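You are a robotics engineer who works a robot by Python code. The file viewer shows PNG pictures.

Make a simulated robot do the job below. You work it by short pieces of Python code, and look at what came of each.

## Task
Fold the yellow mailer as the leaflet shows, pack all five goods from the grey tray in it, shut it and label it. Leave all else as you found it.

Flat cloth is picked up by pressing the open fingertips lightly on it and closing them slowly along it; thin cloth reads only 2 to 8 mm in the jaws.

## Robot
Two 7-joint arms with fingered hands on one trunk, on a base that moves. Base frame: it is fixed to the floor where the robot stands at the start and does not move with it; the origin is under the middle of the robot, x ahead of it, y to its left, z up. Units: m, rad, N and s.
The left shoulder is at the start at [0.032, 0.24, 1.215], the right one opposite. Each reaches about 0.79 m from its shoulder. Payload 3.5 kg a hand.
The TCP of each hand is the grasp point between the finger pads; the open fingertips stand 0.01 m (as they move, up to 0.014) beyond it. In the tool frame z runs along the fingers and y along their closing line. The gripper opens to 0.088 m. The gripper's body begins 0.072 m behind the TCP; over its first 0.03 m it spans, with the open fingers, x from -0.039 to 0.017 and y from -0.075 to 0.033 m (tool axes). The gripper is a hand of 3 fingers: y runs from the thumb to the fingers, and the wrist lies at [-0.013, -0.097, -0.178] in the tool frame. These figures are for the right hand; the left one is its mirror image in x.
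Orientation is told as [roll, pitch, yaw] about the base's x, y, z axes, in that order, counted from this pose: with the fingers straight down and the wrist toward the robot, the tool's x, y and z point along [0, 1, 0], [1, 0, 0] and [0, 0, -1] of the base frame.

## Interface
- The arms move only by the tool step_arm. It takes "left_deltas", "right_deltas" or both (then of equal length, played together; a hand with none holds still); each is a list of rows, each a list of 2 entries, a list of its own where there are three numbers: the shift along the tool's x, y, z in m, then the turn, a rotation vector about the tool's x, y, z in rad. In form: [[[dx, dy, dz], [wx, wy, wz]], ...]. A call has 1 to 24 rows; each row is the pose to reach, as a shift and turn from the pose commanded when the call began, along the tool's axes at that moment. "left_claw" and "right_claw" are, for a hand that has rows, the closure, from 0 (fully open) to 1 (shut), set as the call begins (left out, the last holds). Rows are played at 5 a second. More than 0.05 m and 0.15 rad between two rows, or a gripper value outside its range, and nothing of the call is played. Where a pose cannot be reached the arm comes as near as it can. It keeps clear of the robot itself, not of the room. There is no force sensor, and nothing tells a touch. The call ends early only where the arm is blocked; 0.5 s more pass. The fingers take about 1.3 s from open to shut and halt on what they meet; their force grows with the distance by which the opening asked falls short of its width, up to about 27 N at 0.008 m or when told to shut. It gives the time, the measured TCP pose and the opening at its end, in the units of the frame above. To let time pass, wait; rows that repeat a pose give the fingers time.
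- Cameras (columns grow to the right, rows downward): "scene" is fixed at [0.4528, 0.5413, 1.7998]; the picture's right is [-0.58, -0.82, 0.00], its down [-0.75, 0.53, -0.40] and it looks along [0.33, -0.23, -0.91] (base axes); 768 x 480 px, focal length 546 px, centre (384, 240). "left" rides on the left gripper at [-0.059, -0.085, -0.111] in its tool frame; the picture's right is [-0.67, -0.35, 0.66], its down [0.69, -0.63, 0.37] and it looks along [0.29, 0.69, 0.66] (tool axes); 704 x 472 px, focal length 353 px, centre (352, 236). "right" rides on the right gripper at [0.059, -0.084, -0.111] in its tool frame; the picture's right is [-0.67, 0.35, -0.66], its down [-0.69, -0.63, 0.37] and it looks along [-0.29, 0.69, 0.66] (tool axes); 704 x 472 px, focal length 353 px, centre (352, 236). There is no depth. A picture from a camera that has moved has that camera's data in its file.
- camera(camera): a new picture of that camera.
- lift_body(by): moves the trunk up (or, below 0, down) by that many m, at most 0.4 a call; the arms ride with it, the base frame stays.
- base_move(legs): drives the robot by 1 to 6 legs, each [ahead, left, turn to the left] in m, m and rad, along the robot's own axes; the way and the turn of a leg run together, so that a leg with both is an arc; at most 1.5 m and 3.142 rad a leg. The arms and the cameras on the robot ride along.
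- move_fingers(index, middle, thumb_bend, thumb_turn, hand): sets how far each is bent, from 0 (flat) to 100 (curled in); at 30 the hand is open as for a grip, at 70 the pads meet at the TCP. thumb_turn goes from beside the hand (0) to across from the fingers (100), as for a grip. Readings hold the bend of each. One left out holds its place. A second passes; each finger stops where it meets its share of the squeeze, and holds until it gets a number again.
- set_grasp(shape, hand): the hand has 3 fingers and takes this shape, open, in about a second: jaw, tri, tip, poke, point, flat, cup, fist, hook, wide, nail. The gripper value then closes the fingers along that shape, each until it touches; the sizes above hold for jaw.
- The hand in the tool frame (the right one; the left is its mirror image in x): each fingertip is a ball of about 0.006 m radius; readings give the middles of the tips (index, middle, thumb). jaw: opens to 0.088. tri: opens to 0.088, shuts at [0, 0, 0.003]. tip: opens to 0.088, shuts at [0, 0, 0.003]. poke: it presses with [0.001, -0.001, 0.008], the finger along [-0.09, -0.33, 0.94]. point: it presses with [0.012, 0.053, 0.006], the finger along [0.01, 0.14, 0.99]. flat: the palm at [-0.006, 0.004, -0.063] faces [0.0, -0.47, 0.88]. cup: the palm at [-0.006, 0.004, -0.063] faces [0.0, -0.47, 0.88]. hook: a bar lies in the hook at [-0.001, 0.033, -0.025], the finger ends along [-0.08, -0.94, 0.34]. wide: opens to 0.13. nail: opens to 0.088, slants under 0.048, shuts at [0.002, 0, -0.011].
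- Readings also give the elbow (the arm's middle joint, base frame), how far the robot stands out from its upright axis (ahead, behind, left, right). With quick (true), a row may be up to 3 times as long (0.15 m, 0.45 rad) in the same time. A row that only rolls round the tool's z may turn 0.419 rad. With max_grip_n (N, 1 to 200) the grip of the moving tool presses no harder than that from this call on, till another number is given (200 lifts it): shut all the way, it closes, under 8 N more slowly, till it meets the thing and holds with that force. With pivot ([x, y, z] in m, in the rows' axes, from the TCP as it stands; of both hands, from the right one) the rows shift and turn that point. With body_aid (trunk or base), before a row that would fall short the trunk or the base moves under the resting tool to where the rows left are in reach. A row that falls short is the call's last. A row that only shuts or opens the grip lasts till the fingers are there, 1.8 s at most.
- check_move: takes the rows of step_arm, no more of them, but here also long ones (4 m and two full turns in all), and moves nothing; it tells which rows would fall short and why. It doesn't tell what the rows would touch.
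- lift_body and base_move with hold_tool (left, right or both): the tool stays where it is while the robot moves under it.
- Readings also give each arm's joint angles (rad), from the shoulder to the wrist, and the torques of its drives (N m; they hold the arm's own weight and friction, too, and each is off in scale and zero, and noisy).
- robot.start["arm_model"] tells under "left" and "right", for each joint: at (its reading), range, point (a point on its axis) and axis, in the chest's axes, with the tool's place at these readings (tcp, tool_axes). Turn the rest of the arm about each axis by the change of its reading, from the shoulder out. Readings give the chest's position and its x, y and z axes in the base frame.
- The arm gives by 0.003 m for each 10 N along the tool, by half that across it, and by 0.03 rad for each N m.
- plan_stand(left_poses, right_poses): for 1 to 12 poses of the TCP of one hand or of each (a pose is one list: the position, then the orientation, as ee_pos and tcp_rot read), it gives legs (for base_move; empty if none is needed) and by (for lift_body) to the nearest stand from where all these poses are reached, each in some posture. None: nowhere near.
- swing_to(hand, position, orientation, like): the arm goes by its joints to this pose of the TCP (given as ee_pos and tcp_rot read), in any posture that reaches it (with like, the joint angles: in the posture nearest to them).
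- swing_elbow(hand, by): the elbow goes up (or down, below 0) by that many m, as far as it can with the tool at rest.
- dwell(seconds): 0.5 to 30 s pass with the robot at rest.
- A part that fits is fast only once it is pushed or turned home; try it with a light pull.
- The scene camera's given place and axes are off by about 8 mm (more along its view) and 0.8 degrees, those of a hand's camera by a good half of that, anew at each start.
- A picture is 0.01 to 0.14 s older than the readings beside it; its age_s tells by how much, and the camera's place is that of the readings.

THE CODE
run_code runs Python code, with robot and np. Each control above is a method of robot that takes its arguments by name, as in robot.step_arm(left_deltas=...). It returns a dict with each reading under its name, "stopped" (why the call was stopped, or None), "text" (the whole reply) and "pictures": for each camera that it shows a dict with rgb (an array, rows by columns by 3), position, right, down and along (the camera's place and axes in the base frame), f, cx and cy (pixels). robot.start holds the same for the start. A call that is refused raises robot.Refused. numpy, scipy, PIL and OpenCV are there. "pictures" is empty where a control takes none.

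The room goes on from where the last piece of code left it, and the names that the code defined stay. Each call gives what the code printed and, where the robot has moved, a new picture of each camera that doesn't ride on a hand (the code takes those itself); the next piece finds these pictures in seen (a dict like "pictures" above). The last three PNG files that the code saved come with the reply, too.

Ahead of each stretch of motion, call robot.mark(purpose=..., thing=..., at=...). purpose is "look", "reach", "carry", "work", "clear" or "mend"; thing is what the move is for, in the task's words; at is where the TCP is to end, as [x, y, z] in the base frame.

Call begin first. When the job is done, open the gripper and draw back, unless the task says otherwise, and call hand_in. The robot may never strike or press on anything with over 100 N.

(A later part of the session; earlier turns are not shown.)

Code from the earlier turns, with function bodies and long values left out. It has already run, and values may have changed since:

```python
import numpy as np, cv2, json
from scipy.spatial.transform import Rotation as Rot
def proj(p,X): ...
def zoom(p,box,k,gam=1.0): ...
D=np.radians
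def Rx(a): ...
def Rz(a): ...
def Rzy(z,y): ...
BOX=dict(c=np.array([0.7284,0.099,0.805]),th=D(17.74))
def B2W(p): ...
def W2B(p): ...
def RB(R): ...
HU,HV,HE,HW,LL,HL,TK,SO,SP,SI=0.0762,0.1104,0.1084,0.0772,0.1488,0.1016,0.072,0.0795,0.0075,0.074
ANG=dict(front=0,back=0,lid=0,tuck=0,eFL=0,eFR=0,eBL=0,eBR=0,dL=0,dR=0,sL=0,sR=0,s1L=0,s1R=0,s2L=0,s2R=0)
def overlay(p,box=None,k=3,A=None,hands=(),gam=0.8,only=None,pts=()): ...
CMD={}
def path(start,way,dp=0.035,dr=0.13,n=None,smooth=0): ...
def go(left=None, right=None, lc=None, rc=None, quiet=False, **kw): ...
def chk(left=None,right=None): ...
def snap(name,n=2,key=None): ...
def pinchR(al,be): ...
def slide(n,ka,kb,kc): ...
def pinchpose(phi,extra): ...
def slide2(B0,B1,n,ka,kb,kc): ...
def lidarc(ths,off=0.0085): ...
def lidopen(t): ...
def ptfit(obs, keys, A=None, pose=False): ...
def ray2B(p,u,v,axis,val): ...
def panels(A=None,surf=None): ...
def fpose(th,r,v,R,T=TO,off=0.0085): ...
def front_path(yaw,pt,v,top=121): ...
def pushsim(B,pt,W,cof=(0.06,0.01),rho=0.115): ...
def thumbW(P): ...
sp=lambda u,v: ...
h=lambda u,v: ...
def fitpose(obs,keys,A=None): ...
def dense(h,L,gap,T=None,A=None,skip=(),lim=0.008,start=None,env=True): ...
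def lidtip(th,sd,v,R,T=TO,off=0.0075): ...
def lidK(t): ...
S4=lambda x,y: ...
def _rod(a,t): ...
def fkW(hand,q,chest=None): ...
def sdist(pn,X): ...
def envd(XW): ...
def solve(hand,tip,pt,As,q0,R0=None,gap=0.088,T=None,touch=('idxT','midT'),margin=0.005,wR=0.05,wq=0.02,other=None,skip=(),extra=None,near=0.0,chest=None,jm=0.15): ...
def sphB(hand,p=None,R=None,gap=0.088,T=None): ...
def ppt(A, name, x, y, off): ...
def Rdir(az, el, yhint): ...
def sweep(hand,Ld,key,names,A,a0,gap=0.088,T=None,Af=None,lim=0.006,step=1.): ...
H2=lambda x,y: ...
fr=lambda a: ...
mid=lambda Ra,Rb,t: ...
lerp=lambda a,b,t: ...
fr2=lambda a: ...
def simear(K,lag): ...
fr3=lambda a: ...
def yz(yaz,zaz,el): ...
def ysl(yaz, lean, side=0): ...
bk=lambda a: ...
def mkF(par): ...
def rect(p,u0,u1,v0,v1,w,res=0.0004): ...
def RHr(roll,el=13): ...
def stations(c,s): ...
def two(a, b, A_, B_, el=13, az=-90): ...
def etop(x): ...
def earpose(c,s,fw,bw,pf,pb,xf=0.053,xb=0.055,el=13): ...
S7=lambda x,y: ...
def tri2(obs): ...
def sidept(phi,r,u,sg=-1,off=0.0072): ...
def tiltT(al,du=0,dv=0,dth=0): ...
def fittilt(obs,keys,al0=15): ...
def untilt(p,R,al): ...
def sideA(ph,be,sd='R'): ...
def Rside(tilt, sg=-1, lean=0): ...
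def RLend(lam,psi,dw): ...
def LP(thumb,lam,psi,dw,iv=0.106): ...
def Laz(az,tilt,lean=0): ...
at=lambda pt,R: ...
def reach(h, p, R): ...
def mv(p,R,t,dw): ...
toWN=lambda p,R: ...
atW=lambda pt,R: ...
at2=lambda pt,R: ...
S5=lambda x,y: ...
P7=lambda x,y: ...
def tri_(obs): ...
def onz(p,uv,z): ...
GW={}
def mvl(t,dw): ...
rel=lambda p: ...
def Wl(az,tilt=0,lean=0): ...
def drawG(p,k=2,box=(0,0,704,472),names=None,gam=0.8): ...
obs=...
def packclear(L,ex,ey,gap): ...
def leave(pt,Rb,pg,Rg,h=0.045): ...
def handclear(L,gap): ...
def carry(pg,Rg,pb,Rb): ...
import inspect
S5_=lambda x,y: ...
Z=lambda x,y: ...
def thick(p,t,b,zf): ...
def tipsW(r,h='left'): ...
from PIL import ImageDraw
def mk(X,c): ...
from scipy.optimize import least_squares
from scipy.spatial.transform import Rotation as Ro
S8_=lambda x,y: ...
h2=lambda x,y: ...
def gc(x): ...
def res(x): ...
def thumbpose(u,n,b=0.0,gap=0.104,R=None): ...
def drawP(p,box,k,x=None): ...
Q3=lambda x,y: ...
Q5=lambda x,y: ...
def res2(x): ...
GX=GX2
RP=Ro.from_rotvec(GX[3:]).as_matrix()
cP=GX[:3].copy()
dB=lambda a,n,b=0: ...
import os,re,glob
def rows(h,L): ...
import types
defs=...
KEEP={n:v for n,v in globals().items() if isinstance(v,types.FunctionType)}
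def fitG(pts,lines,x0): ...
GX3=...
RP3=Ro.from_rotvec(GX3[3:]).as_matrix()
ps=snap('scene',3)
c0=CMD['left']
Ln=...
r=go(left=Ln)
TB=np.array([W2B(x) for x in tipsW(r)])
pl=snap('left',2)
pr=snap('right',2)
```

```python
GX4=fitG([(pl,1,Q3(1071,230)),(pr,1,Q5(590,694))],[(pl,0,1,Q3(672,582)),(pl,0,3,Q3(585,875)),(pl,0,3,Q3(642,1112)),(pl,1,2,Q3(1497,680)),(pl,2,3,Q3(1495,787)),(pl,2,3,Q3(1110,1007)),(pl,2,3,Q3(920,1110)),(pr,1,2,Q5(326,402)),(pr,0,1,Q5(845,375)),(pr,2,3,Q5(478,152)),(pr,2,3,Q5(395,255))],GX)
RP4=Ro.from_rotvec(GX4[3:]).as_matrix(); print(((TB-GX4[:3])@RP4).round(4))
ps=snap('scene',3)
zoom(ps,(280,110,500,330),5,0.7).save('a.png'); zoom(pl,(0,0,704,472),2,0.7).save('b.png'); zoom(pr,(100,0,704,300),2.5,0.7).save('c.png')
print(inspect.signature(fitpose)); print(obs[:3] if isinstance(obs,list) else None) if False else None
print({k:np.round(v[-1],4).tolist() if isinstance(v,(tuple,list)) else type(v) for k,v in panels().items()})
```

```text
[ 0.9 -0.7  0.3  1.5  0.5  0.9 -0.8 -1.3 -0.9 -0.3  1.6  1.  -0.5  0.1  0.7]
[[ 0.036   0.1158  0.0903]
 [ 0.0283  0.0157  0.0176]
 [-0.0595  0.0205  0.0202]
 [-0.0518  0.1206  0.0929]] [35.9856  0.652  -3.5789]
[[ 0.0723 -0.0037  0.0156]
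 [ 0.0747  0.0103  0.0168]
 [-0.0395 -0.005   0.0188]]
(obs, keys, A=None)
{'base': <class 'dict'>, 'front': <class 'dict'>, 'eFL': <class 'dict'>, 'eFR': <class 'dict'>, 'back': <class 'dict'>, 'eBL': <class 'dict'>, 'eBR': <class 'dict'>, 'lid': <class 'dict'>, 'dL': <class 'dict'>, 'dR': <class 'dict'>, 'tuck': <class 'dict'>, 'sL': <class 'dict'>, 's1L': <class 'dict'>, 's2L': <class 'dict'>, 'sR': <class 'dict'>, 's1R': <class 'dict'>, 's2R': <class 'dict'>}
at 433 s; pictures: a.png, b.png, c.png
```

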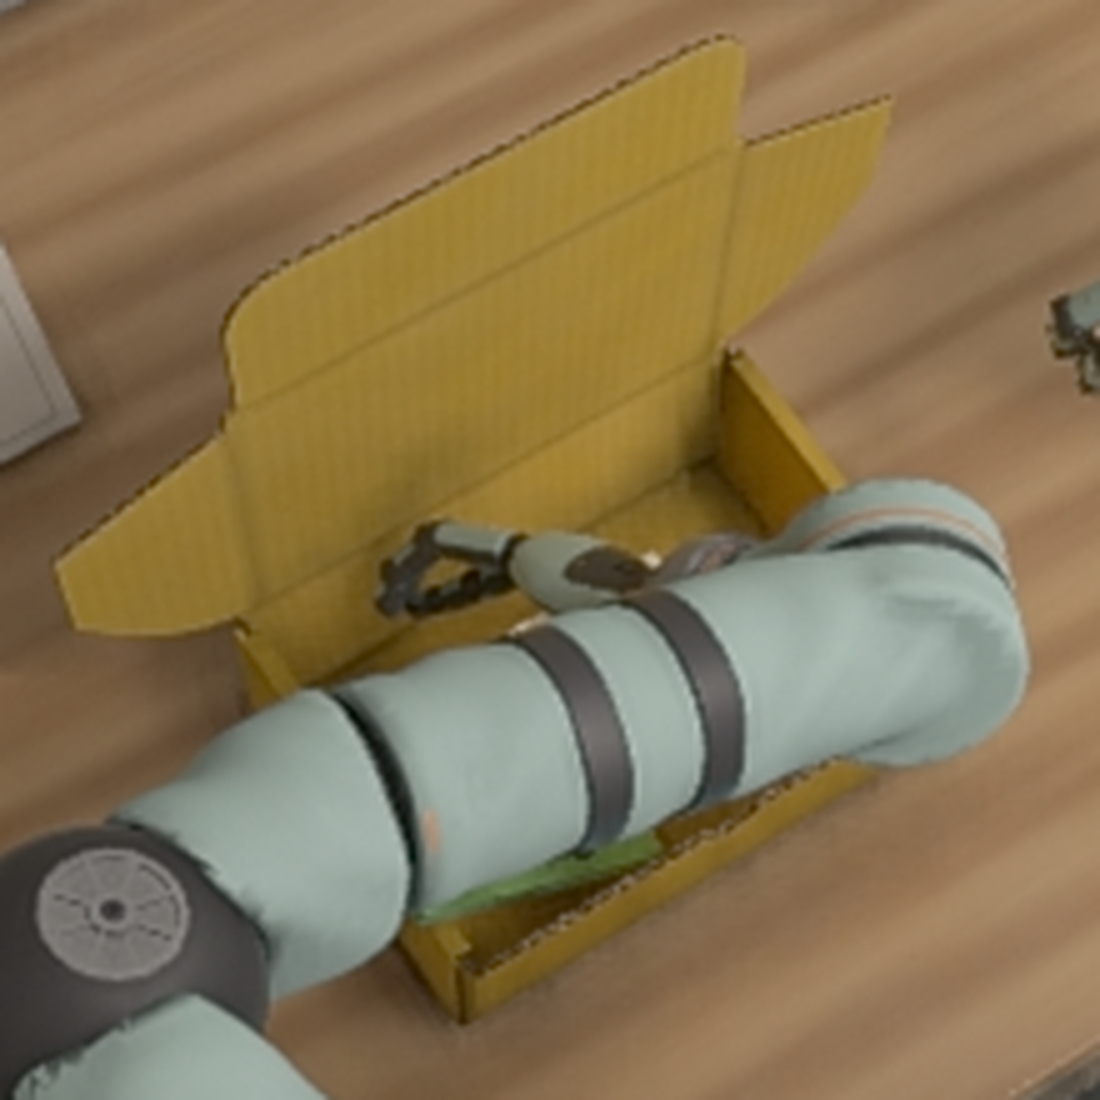

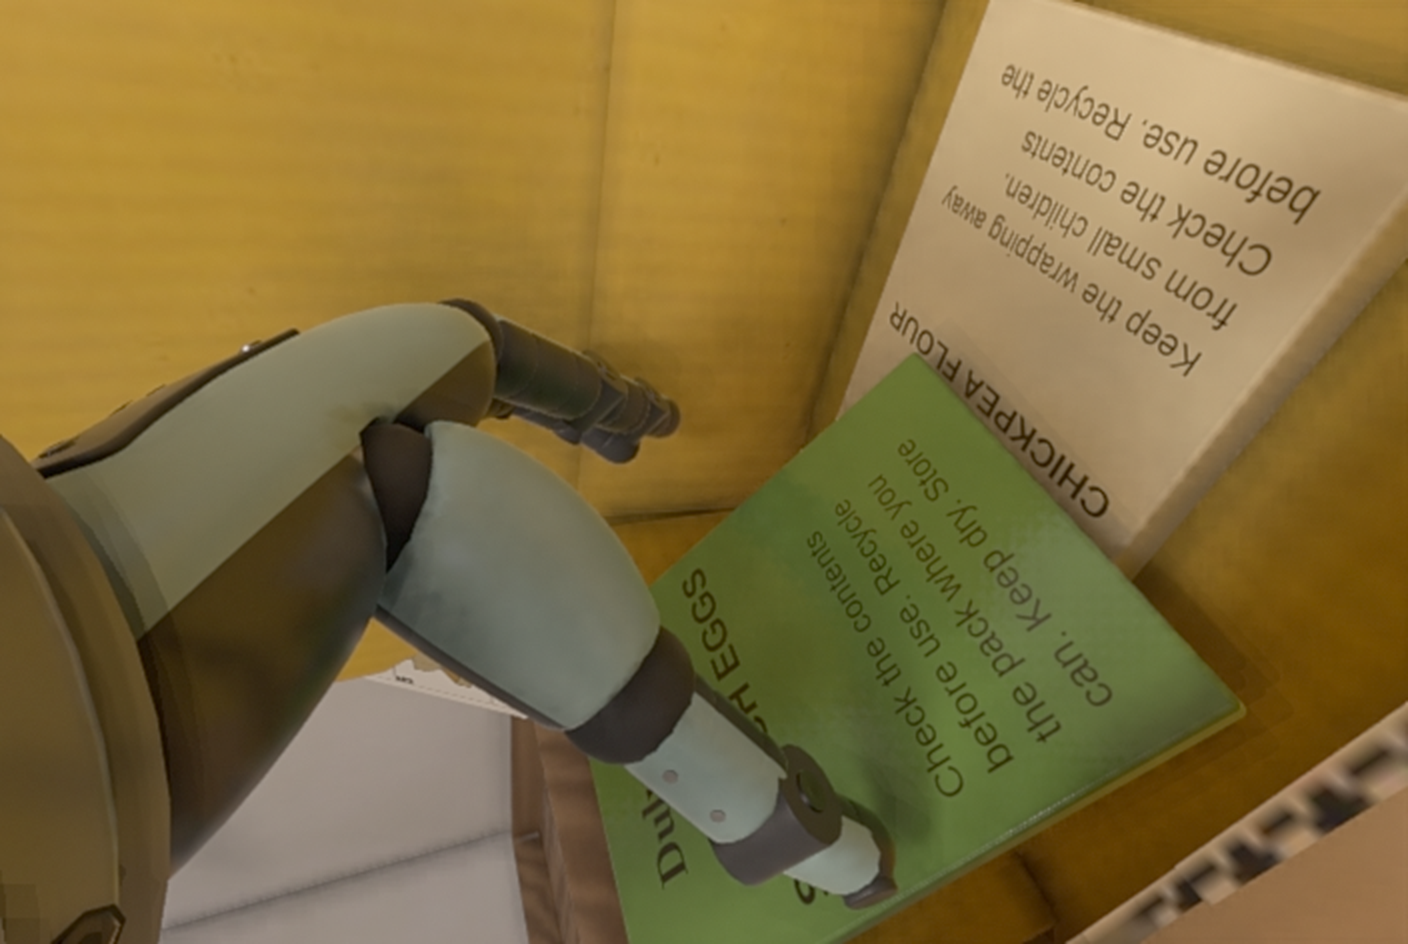

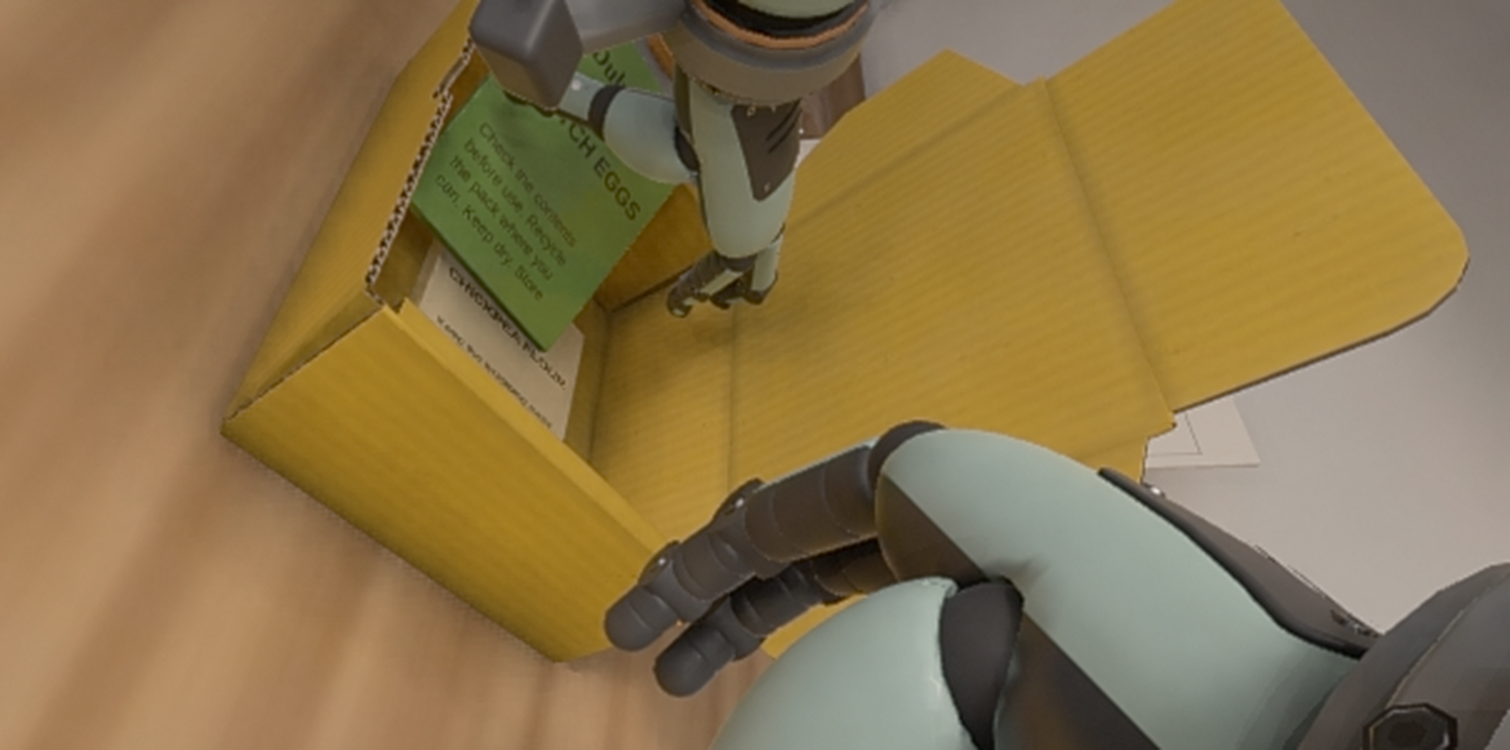

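```python
PN_=panels()
for k in ('base','front','back','lid','dL','dR','tuck','sL','sR'):
    print(k,{a:(np.round(b,4).tolist() if hasattr(b,'__len__') else b) for a,b in PN_[k].items()})
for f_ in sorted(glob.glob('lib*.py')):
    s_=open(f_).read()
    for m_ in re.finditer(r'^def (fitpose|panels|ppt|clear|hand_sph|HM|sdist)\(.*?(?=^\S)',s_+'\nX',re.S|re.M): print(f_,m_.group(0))
```

```text
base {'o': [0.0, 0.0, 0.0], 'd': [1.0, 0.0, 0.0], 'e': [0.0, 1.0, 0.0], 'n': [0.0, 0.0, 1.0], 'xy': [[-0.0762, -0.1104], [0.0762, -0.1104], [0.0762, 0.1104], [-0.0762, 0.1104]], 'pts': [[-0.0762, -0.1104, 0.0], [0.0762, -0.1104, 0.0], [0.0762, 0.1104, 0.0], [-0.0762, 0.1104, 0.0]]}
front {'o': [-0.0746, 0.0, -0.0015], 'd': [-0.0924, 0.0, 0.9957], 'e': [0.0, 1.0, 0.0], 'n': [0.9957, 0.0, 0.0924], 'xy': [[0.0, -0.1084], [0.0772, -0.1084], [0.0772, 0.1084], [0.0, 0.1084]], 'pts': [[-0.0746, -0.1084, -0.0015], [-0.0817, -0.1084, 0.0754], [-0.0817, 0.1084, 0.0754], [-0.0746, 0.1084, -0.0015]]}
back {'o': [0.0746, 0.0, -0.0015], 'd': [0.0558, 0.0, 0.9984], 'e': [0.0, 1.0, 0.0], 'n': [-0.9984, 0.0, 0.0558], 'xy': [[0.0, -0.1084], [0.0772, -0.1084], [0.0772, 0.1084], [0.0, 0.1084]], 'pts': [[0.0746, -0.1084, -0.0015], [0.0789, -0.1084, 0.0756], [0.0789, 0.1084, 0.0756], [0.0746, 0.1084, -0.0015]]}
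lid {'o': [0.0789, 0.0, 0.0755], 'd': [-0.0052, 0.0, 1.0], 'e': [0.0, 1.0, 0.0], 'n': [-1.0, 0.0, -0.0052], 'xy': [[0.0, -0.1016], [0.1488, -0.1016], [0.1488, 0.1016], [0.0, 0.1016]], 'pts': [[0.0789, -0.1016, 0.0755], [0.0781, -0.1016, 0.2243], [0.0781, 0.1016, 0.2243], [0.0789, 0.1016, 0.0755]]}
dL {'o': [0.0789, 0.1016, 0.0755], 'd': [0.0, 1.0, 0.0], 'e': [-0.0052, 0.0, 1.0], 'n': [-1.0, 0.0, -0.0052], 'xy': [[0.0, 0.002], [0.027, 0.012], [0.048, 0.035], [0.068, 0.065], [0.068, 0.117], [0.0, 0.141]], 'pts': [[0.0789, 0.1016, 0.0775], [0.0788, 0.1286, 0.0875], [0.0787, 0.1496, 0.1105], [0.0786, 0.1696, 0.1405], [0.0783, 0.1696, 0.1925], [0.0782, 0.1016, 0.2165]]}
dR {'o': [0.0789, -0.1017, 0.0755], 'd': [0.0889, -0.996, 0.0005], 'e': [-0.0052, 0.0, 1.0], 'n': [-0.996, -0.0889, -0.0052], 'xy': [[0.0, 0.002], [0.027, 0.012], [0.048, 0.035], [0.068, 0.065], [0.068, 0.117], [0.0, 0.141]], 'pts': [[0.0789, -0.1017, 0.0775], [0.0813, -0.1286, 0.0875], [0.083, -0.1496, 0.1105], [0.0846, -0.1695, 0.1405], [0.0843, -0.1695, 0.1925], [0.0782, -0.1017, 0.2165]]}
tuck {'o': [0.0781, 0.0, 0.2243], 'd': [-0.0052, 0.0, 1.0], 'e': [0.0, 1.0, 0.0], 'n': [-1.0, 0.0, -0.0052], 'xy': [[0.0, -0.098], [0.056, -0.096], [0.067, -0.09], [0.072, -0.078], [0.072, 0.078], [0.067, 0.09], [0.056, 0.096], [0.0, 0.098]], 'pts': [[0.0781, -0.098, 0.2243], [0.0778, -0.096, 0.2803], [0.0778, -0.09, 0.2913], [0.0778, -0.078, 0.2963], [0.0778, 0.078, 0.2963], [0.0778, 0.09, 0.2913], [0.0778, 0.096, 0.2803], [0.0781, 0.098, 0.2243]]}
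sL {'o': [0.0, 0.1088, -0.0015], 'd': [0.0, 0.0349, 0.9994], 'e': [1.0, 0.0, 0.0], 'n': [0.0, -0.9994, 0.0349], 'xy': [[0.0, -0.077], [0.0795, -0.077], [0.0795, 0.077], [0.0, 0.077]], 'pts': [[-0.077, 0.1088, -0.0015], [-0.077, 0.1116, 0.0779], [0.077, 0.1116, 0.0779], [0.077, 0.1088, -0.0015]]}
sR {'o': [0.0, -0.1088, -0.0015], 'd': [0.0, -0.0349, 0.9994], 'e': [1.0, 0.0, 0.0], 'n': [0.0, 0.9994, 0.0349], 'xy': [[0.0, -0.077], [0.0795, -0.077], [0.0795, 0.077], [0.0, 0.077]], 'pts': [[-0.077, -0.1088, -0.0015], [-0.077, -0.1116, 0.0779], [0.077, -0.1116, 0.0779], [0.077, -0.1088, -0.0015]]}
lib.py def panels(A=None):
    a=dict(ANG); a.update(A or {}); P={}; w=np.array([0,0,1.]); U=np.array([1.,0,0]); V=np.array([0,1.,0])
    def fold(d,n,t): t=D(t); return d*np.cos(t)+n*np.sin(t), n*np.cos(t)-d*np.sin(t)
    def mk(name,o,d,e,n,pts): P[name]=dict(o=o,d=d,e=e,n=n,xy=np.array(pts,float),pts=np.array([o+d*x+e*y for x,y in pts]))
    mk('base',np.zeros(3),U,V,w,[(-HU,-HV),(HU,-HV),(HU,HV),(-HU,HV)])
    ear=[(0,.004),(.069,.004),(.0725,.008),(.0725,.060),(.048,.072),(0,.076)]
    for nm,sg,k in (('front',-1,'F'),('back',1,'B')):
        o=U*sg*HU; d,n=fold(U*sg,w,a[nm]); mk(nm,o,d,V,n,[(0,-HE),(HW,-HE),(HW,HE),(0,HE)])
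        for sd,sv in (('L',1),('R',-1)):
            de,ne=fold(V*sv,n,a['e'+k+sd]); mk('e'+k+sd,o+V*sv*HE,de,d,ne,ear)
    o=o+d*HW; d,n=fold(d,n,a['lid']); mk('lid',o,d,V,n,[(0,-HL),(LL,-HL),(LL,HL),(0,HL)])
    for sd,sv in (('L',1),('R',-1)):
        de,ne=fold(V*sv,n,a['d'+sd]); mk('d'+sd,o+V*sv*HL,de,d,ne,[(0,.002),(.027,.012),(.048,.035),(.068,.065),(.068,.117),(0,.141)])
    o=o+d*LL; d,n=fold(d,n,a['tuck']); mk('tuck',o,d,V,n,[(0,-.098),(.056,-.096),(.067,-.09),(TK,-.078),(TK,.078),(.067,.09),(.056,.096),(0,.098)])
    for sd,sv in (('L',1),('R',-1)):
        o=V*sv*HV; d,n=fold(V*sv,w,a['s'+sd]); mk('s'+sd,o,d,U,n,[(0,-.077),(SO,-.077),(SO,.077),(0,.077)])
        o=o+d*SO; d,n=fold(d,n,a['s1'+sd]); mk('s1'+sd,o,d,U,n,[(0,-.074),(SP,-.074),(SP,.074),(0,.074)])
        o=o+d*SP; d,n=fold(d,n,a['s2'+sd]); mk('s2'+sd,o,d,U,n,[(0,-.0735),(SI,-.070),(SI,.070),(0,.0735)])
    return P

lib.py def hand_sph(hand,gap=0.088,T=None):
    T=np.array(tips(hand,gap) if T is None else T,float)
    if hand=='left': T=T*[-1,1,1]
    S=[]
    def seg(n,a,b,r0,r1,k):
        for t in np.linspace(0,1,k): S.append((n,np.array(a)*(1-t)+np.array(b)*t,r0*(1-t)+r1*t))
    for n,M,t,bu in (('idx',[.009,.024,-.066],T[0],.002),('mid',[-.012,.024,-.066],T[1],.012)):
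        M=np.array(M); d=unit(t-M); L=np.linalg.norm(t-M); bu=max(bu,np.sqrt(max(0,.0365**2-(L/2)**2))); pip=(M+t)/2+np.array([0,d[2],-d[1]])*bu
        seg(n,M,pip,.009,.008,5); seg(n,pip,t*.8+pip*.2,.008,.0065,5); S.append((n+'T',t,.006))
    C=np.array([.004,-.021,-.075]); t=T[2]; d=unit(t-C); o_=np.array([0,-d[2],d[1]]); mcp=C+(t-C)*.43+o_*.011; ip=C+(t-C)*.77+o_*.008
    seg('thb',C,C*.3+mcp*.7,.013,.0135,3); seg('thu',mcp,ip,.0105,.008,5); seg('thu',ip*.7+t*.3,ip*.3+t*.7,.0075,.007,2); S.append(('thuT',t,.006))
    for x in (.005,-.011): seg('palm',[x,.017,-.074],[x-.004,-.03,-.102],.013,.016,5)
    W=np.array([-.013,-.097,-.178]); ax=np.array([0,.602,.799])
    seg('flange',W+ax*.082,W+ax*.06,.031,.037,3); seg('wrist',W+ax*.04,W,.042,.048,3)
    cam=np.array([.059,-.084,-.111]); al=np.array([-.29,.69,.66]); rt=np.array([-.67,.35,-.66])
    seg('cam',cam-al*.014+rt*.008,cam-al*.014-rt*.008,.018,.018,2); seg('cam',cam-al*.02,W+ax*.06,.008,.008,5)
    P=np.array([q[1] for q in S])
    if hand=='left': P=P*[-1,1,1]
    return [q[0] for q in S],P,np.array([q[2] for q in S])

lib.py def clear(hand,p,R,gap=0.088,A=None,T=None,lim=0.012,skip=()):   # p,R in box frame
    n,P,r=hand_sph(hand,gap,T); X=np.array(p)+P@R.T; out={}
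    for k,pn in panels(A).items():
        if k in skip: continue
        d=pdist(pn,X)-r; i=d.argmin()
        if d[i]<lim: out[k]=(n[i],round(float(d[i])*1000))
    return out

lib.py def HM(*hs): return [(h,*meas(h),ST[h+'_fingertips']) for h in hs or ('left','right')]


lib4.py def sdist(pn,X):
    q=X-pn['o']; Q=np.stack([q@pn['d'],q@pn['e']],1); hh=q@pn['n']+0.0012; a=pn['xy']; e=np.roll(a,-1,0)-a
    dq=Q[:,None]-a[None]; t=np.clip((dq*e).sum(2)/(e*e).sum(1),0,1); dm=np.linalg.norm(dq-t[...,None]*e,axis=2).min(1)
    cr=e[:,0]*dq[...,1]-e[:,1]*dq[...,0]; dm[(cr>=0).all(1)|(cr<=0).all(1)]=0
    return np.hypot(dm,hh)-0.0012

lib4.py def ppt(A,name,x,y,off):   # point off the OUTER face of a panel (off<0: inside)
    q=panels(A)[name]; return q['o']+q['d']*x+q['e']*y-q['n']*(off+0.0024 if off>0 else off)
at 433 s; pictures: none, as the robot has not moved
```

```python
BOXold={'c':BOX['c'].copy(),'th':BOX['th']}
GWc=[B2W(c) for c in gc(GX4)]; cW=B2W(GX4[:3]); RPW=RB(RP4)
sA=lambda x,y:(280+x/5-0.5,110+y/5-0.5); rA=lambda x,y:(100+x/2.5-0.5,y/2.5-0.5)
ob=[(ps,'dR',(0.068,0.117),sA(890,98)),(ps,'dL',(0.068,0.117),sA(55,566)),(ps,'dL',(0.068,0.065),sA(76,630)),(ps,'lid',(LL,HL),sA(229,417)),(ps,'lid',(LL,-HL),sA(745,142)),(ps,'base',(-0.0762,0.1104),sA(463,1018)),
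(pr,'base',(-0.0762,-0.1104),rA(224,426)),(pr,'base',(0.0762,-0.1104),rA(556,657)),(pr,'lid',(LL,-HL),rA(1175,425)),(pr,'lid',(LL,HL),rA(1043,80)),(pr,'dL',(0.068,0.117),rA(947,50))]
print(fitpose(ob,['lid','dR']))
print(BOX,ANG)
print('wall top',[W2B(onz(pl,h2(*q),BOX['c'][2]+0.0755)).round(4) for q in [(1070,940),(1405,705)]])
print('cream',[W2B(onz(pl,h2(*q),BOX['c'][2]+0.012)).round(4) for q in [(992,-3),(1404,100),(1380,228),(1118,552),(838,415)]])
print('green',[W2B(c).round(4) for c in GWc])
overlay(pl,(0,0,704,472),2).save('a.png')
```

```text
{'lid': 3.1, 'dR': -3.4, 'du': 5.9, 'dv': 3.6, 'dth': -1.1} res [-0.4  0.3  0.2 -1.8  0.7 -1.5 -0.8 -0.2 -0.3 -0.5  0.2 -0.3 -0.6 -0.5  1.1  0.3 -0.1  0.1 -0.2 -1.7 -0.1 -0.1]
bench frame [0.2163 0.4253 0.0018] -0.9089925090958741
None
{'c': array([0.7714, 0.2762, 0.8034]), 'th': np.float64(-0.06486491215968751)} {'front': 84.7, 'back': 86.8, 'lid': 3.1, 'tuck': 0.0, 'eFL': 90, 'eFR': 90, 'eBL': 90, 'eBR': 90, 'dL': 0.0, 'dR': -3.4, 'sL': 88, 'sR': 88, 's1L': 92, 's1R': 92, 's2L': 90, 's2R': 90}
wall top [array([-0.082 ,  0.0063,  0.0755]), array([-0.0817, -0.0307,  0.0755])]
cream [array([ 0.0463, -0.052 ,  0.012 ]), array([-0.0302, -0.0538,  0.012 ]), array([-0.0372, -0.0411,  0.012 ]), array([-0.0368,  0.0173,  0.012 ]), array([0.0465, 0.0482, 0.012 ])]
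green [array([0.028 , 0.1128, 0.0903]), array([0.0222, 0.0125, 0.0176]), array([-0.0657,  0.0157,  0.0202]), array([-0.0599,  0.116 ,  0.0929])]
at 433 s; pictures: a.png
```

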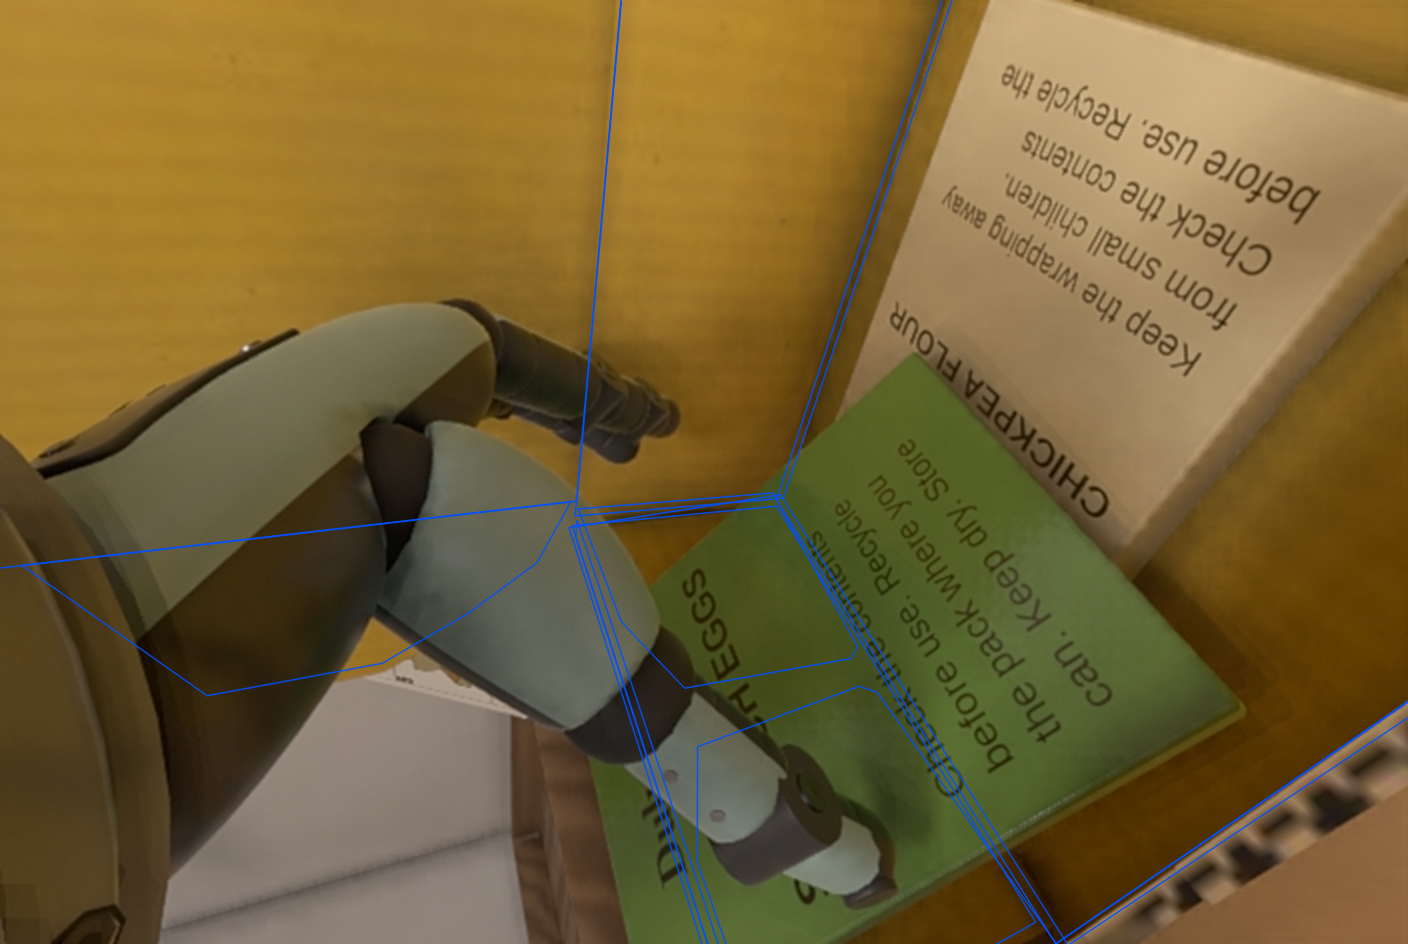

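```python
def packpose(a,b,n,tilt=1.0):
    R=Rzy(-RPW[:,2],RPW[:,0]); R=R@Rx(-D(tilt))
    return (cW+RPW@np.array([a,b,n])+RB(np.eye(3))@np.array([0.001,0.0013,-0.0013]),R)
Rt=packpose(0,0,0)[1]; print((Rt[:,2]@RPW).round(3))
Ln=[packpose(0.007,-0.002,0.0145),packpose(0.0015,0,0.011),packpose(0.0003,0,0.005),packpose(0.0003,0,0.0),packpose(0.0008,0,-0.0035)]
print([np.round(np.linalg.norm(a[0]-b[0]),3) for a,b in zip([CMD['left']]+Ln[:-1],Ln)])
r=go(left=Ln,lc=1-0.097/0.13)
print(r['left_fingertips'],((tipsW(r)-cW)@RPW).round(4))
pl=snap('left',2)
im=zoom(pl,(100,100,650,472),2.7,0.7); d=ImageDraw.Draw(im); C=[(proj(pl,c)+0.5-[100,100])*2.7 for c in GWc]; d.line([tuple(c) for c in C+C[:1]],fill='red'); im.save('a.png')
```

```text
[ 0.017  0.    -1.   ]
[np.float64(0.012), np.float64(0.007), np.float64(0.006), np.float64(0.005), np.float64(0.004)]
t 435.9 ["left joints allow a turn about the tool's z of: [2.618, -0.698]"]
left B [-0.019   0.0673  0.0518] err mm [-1.9 -0.1  0.7] deg [-0.1  0.1  0.2] gap 0.0947 bend [29.0, 27.0, 16.0, 98.0] q [ 1.68  0.49 -1.62  1.88  1.76 -2.4   2.4 ]
[[-0.0052, 0.0496, 0.0015], [0.0084, 0.055, 0.001], [-0.0001, -0.0542, -0.0021]] [[ 0.0495 -0.0047 -0.0054]
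 [ 0.0548  0.009  -0.0048]
 [-0.0544  0.0003 -0.0032]]
at 436 s; pictures: scene, a.png
```

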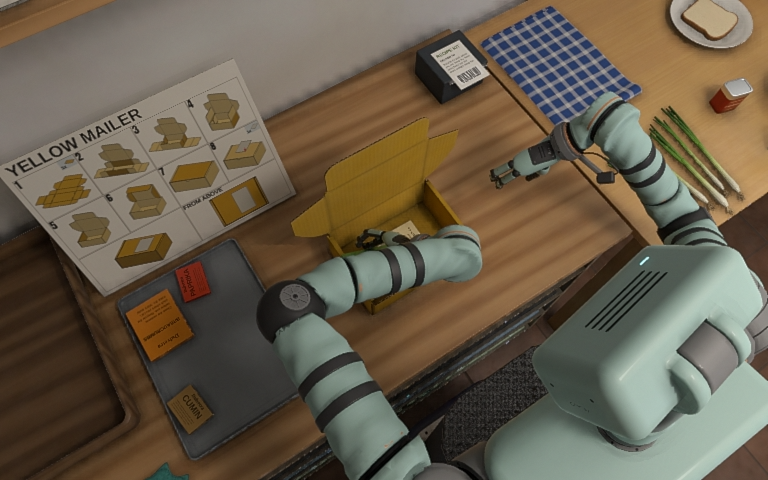

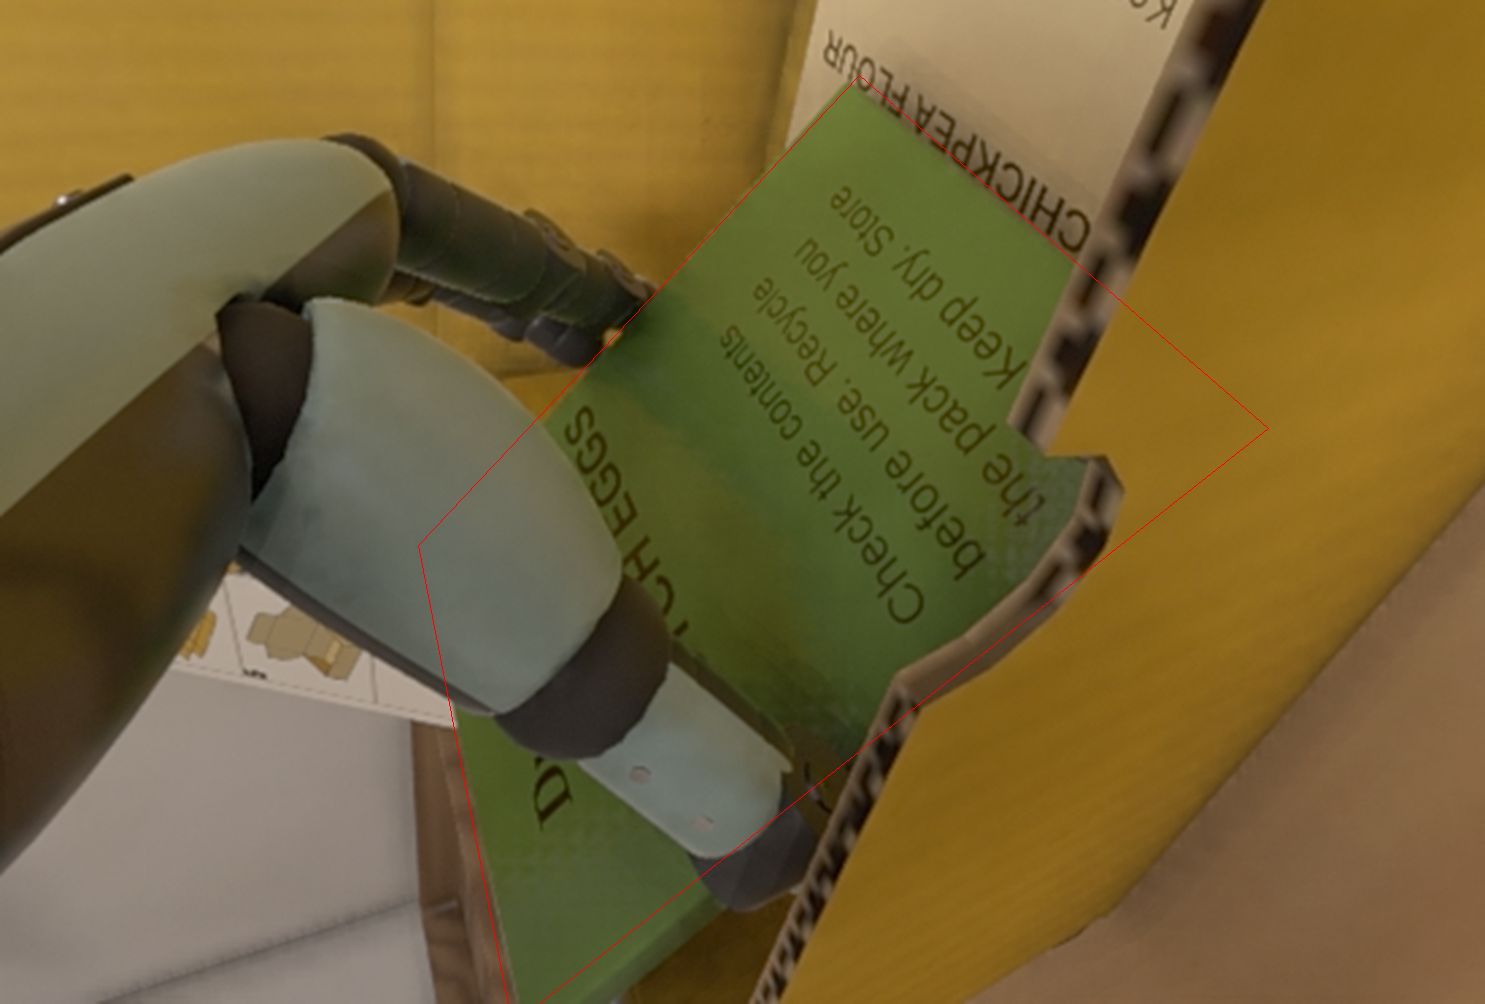

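```python
c0=CMD['left']
Rrel=RPW.T@c0[1]; prel=RPW.T@(c0[0]-cW)
def PP(u,v,w,phi,yaw=0):
    Rp_=RB(Rz(D(yaw))@Rx(D(phi))); return (B2W([u,v,w])+Rp_@prel,Rp_@Rrel)
cb=W2B(cW); print(cb)
def wl(phi,cl): return 0.012+0.007*np.cos(D(phi))+0.062*np.sin(D(phi))+cl
keys_=[(cb[0]+0.001,cb[1]-0.002,cb[2]+0.003,36,-2.4),(cb[0]+0.005,cb[1]-0.012,cb[2]+0.0055,35.5,-2),(-0.008,0.037,wl(33,0.005),33,-1.5),(-0.002,0.024,wl(27,0.005),27,-1),(0.002,0.013,wl(20,0.005),20,-0.5),(0.004,0.006,wl(13,0.004),13,0),(0.0047,0.002,wl(6,0.003),6,0),(0.0047,0.001,wl(1.5,0.002),1.5,0),(0.0047,0.001,wl(0,0.0003),0,0)]
Ln=[PP(*k) for k in keys_]
print(chk(left=Ln)[:200]); print(handclear([c0]+Ln,0.088))
r=go(left=[c0],lc=1.0,max_grip_n=6)
print(r['left_fingertips'],((tipsW(r)-cW)@RPW).round(4))
if 0.074<r['left_finger_gap']<0.092:
    r=go(left=Ln); print(r['left_fingertips'],np.array([W2B(x) for x in tipsW(r)]).round(4))
pl=snap('left',1); zoom(pl,(0,0,704,472),2,0.7).save('a.png')
```

```text
[-0.0188  0.0642  0.0552]
every row is in reach
left fingertips at the last pose, as now bent (base frame): [[0.827, 0.268, 0.817], [0.833, 0.282, 0.818], [0.722, 0.28, 0.819]]
(6, 'front', 'thu')
t 436.6 ["left joints allow a turn about the tool's z of: [2.618, -0.698]"]
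left B [-0.0183  0.0662  0.0528] err mm [-1.3 -1.3  1.7] deg [-0.1 -0.   0.2] gap 0.0905 bend [31.0, 32.0, 13.0, 97.0] q [ 1.68  0.49 -1.62  1.88  1.76 -2.4   2.4 ]
[[-0.0051, 0.0468, 0.0031], [0.0089, 0.0479, 0.0033], [0.0001, -0.0564, -0.0019]] [[ 0.0474 -0.0048 -0.0055]
 [ 0.0484  0.0092 -0.0057]
 [-0.0559  0.     -0.0021]]
t 438.8 ["left joints allow a turn about the tool's z of: [5.411, -0.524]"]
left B [0.0074 0.0015 0.0179] err mm [0.9 0.1 3.9] deg [-0.1  0.1  0. ] gap 0.0868 bend [32.0, 35.0, 37.0, 97.0] q [ 1.38  0.57 -1.36  1.88  1.16 -1.81  2.2 ]
[[-0.0051, 0.0468, 0.0031], [0.0092, 0.0447, 0.004], [-0.0008, -0.0549, 0.0002]] [[ 0.0542 -0.0036  0.0156]
 [ 0.0522  0.0107  0.0146]
 [-0.0475  0.0007  0.0168]]
at 439 s; pictures: scene, a.png
```

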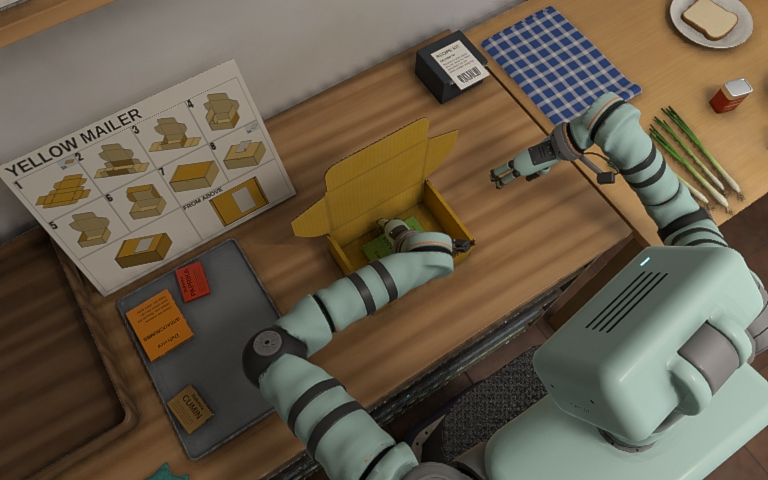

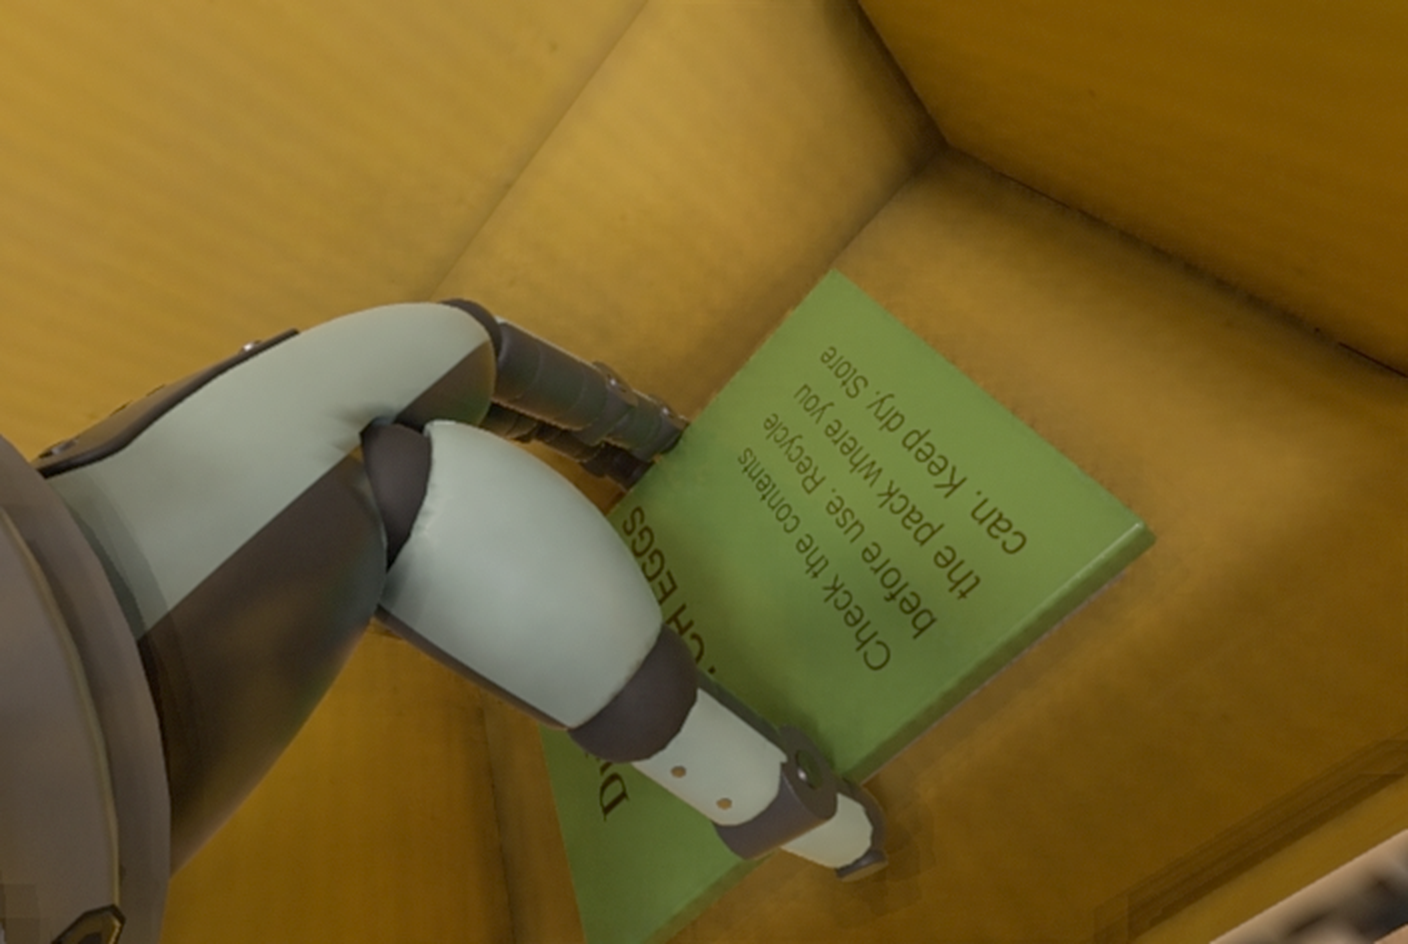

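```python
c0=CMD['left']
Rg=Laz(0,1.0); pg=np.array([0.9145,0.7276,0.805])
robot.mark(purpose='clear',thing='scotch eggs pack',at=B2W([0.004,0.0,0.075]).tolist())
r=go(left=[(c0[0]+[0,0,0.002],c0[1])],lc=1-0.105/0.13,max_grip_n=200,quiet=True); print(r['left_finger_gap'],r['left_fingertips'])
c0=CMD['left']; pb=W2B(c0[0])
way=[(B2W([0.002,pb[1],0.07]),c0[1]),(B2W([-0.006,0.03,0.108]),mid(c0[1],Rg,0.08)),(B2W([-0.016,0.19,0.112]),mid(c0[1],Rg,0.45)),(np.array([0.87,0.65,0.885]),mid(c0[1],Rg,0.9)),(pg+[0,0,0.04],Rg)]
Ln=[(c0[0]+[0,0,0.008],c0[1])]+path((c0[0]+[0,0,0.008],c0[1]),way,0.042,0.135,smooth=1)
print(len(Ln),handclear(Ln,0.105)); t_=chk(left=Ln); print(t_[:150])
if t_.startswith('every row') and len(Ln)<=24:
    robot.mark(purpose='reach',thing='breadcrumbs pack',at=pg.tolist())
    r=go(left=Ln)
pl=snap('left',2); ps=snap('scene',2)
def drawW(p,box,k,names,gam=0.7,tipz=None):
    im=zoom(p,box,k,gam); d=ImageDraw.Draw(im)
    for n in names:
        C=[(proj(p,c)+0.5-box[:2])*k for c in GW[n]]; d.line([tuple(c) for c in C+C[:1]],fill='blue')
    return im
drawW(pl,(150,100,600,472),3,['orange','red']).save('a.png'); overlay(ps,(280,110,500,330),5,only=('base','lid')).save('b.png')
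```

```text
0.0855 [[-0.0059, 0.0479, 0.0027], [0.0093, 0.0455, 0.0043], [-0.0007, -0.0581, -0.0014]]
15 (7, 'back', 'idxT')
every row is in reach
left fingertips at the last pose, as now bent (base frame): [[0.969, 0.722, 0.847], [0.971, 0.736, 0.847], [0.854, 0.727, 0.848]
t 443.6 ["left joints allow a turn about the tool's z of: [1.047, -2.094]"]
left B [0.1135 0.4623 0.043 ] err mm [0.1 2.5 1.4] deg [-0.1  0.1 -0.1] gap 0.1015 bend [23.0, 25.0, 0.0, 100.0] q [ 1.04  1.4  -1.05  1.39  1.53 -0.8   0.63]
at 444 s; pictures: scene, a.png, b.png
```

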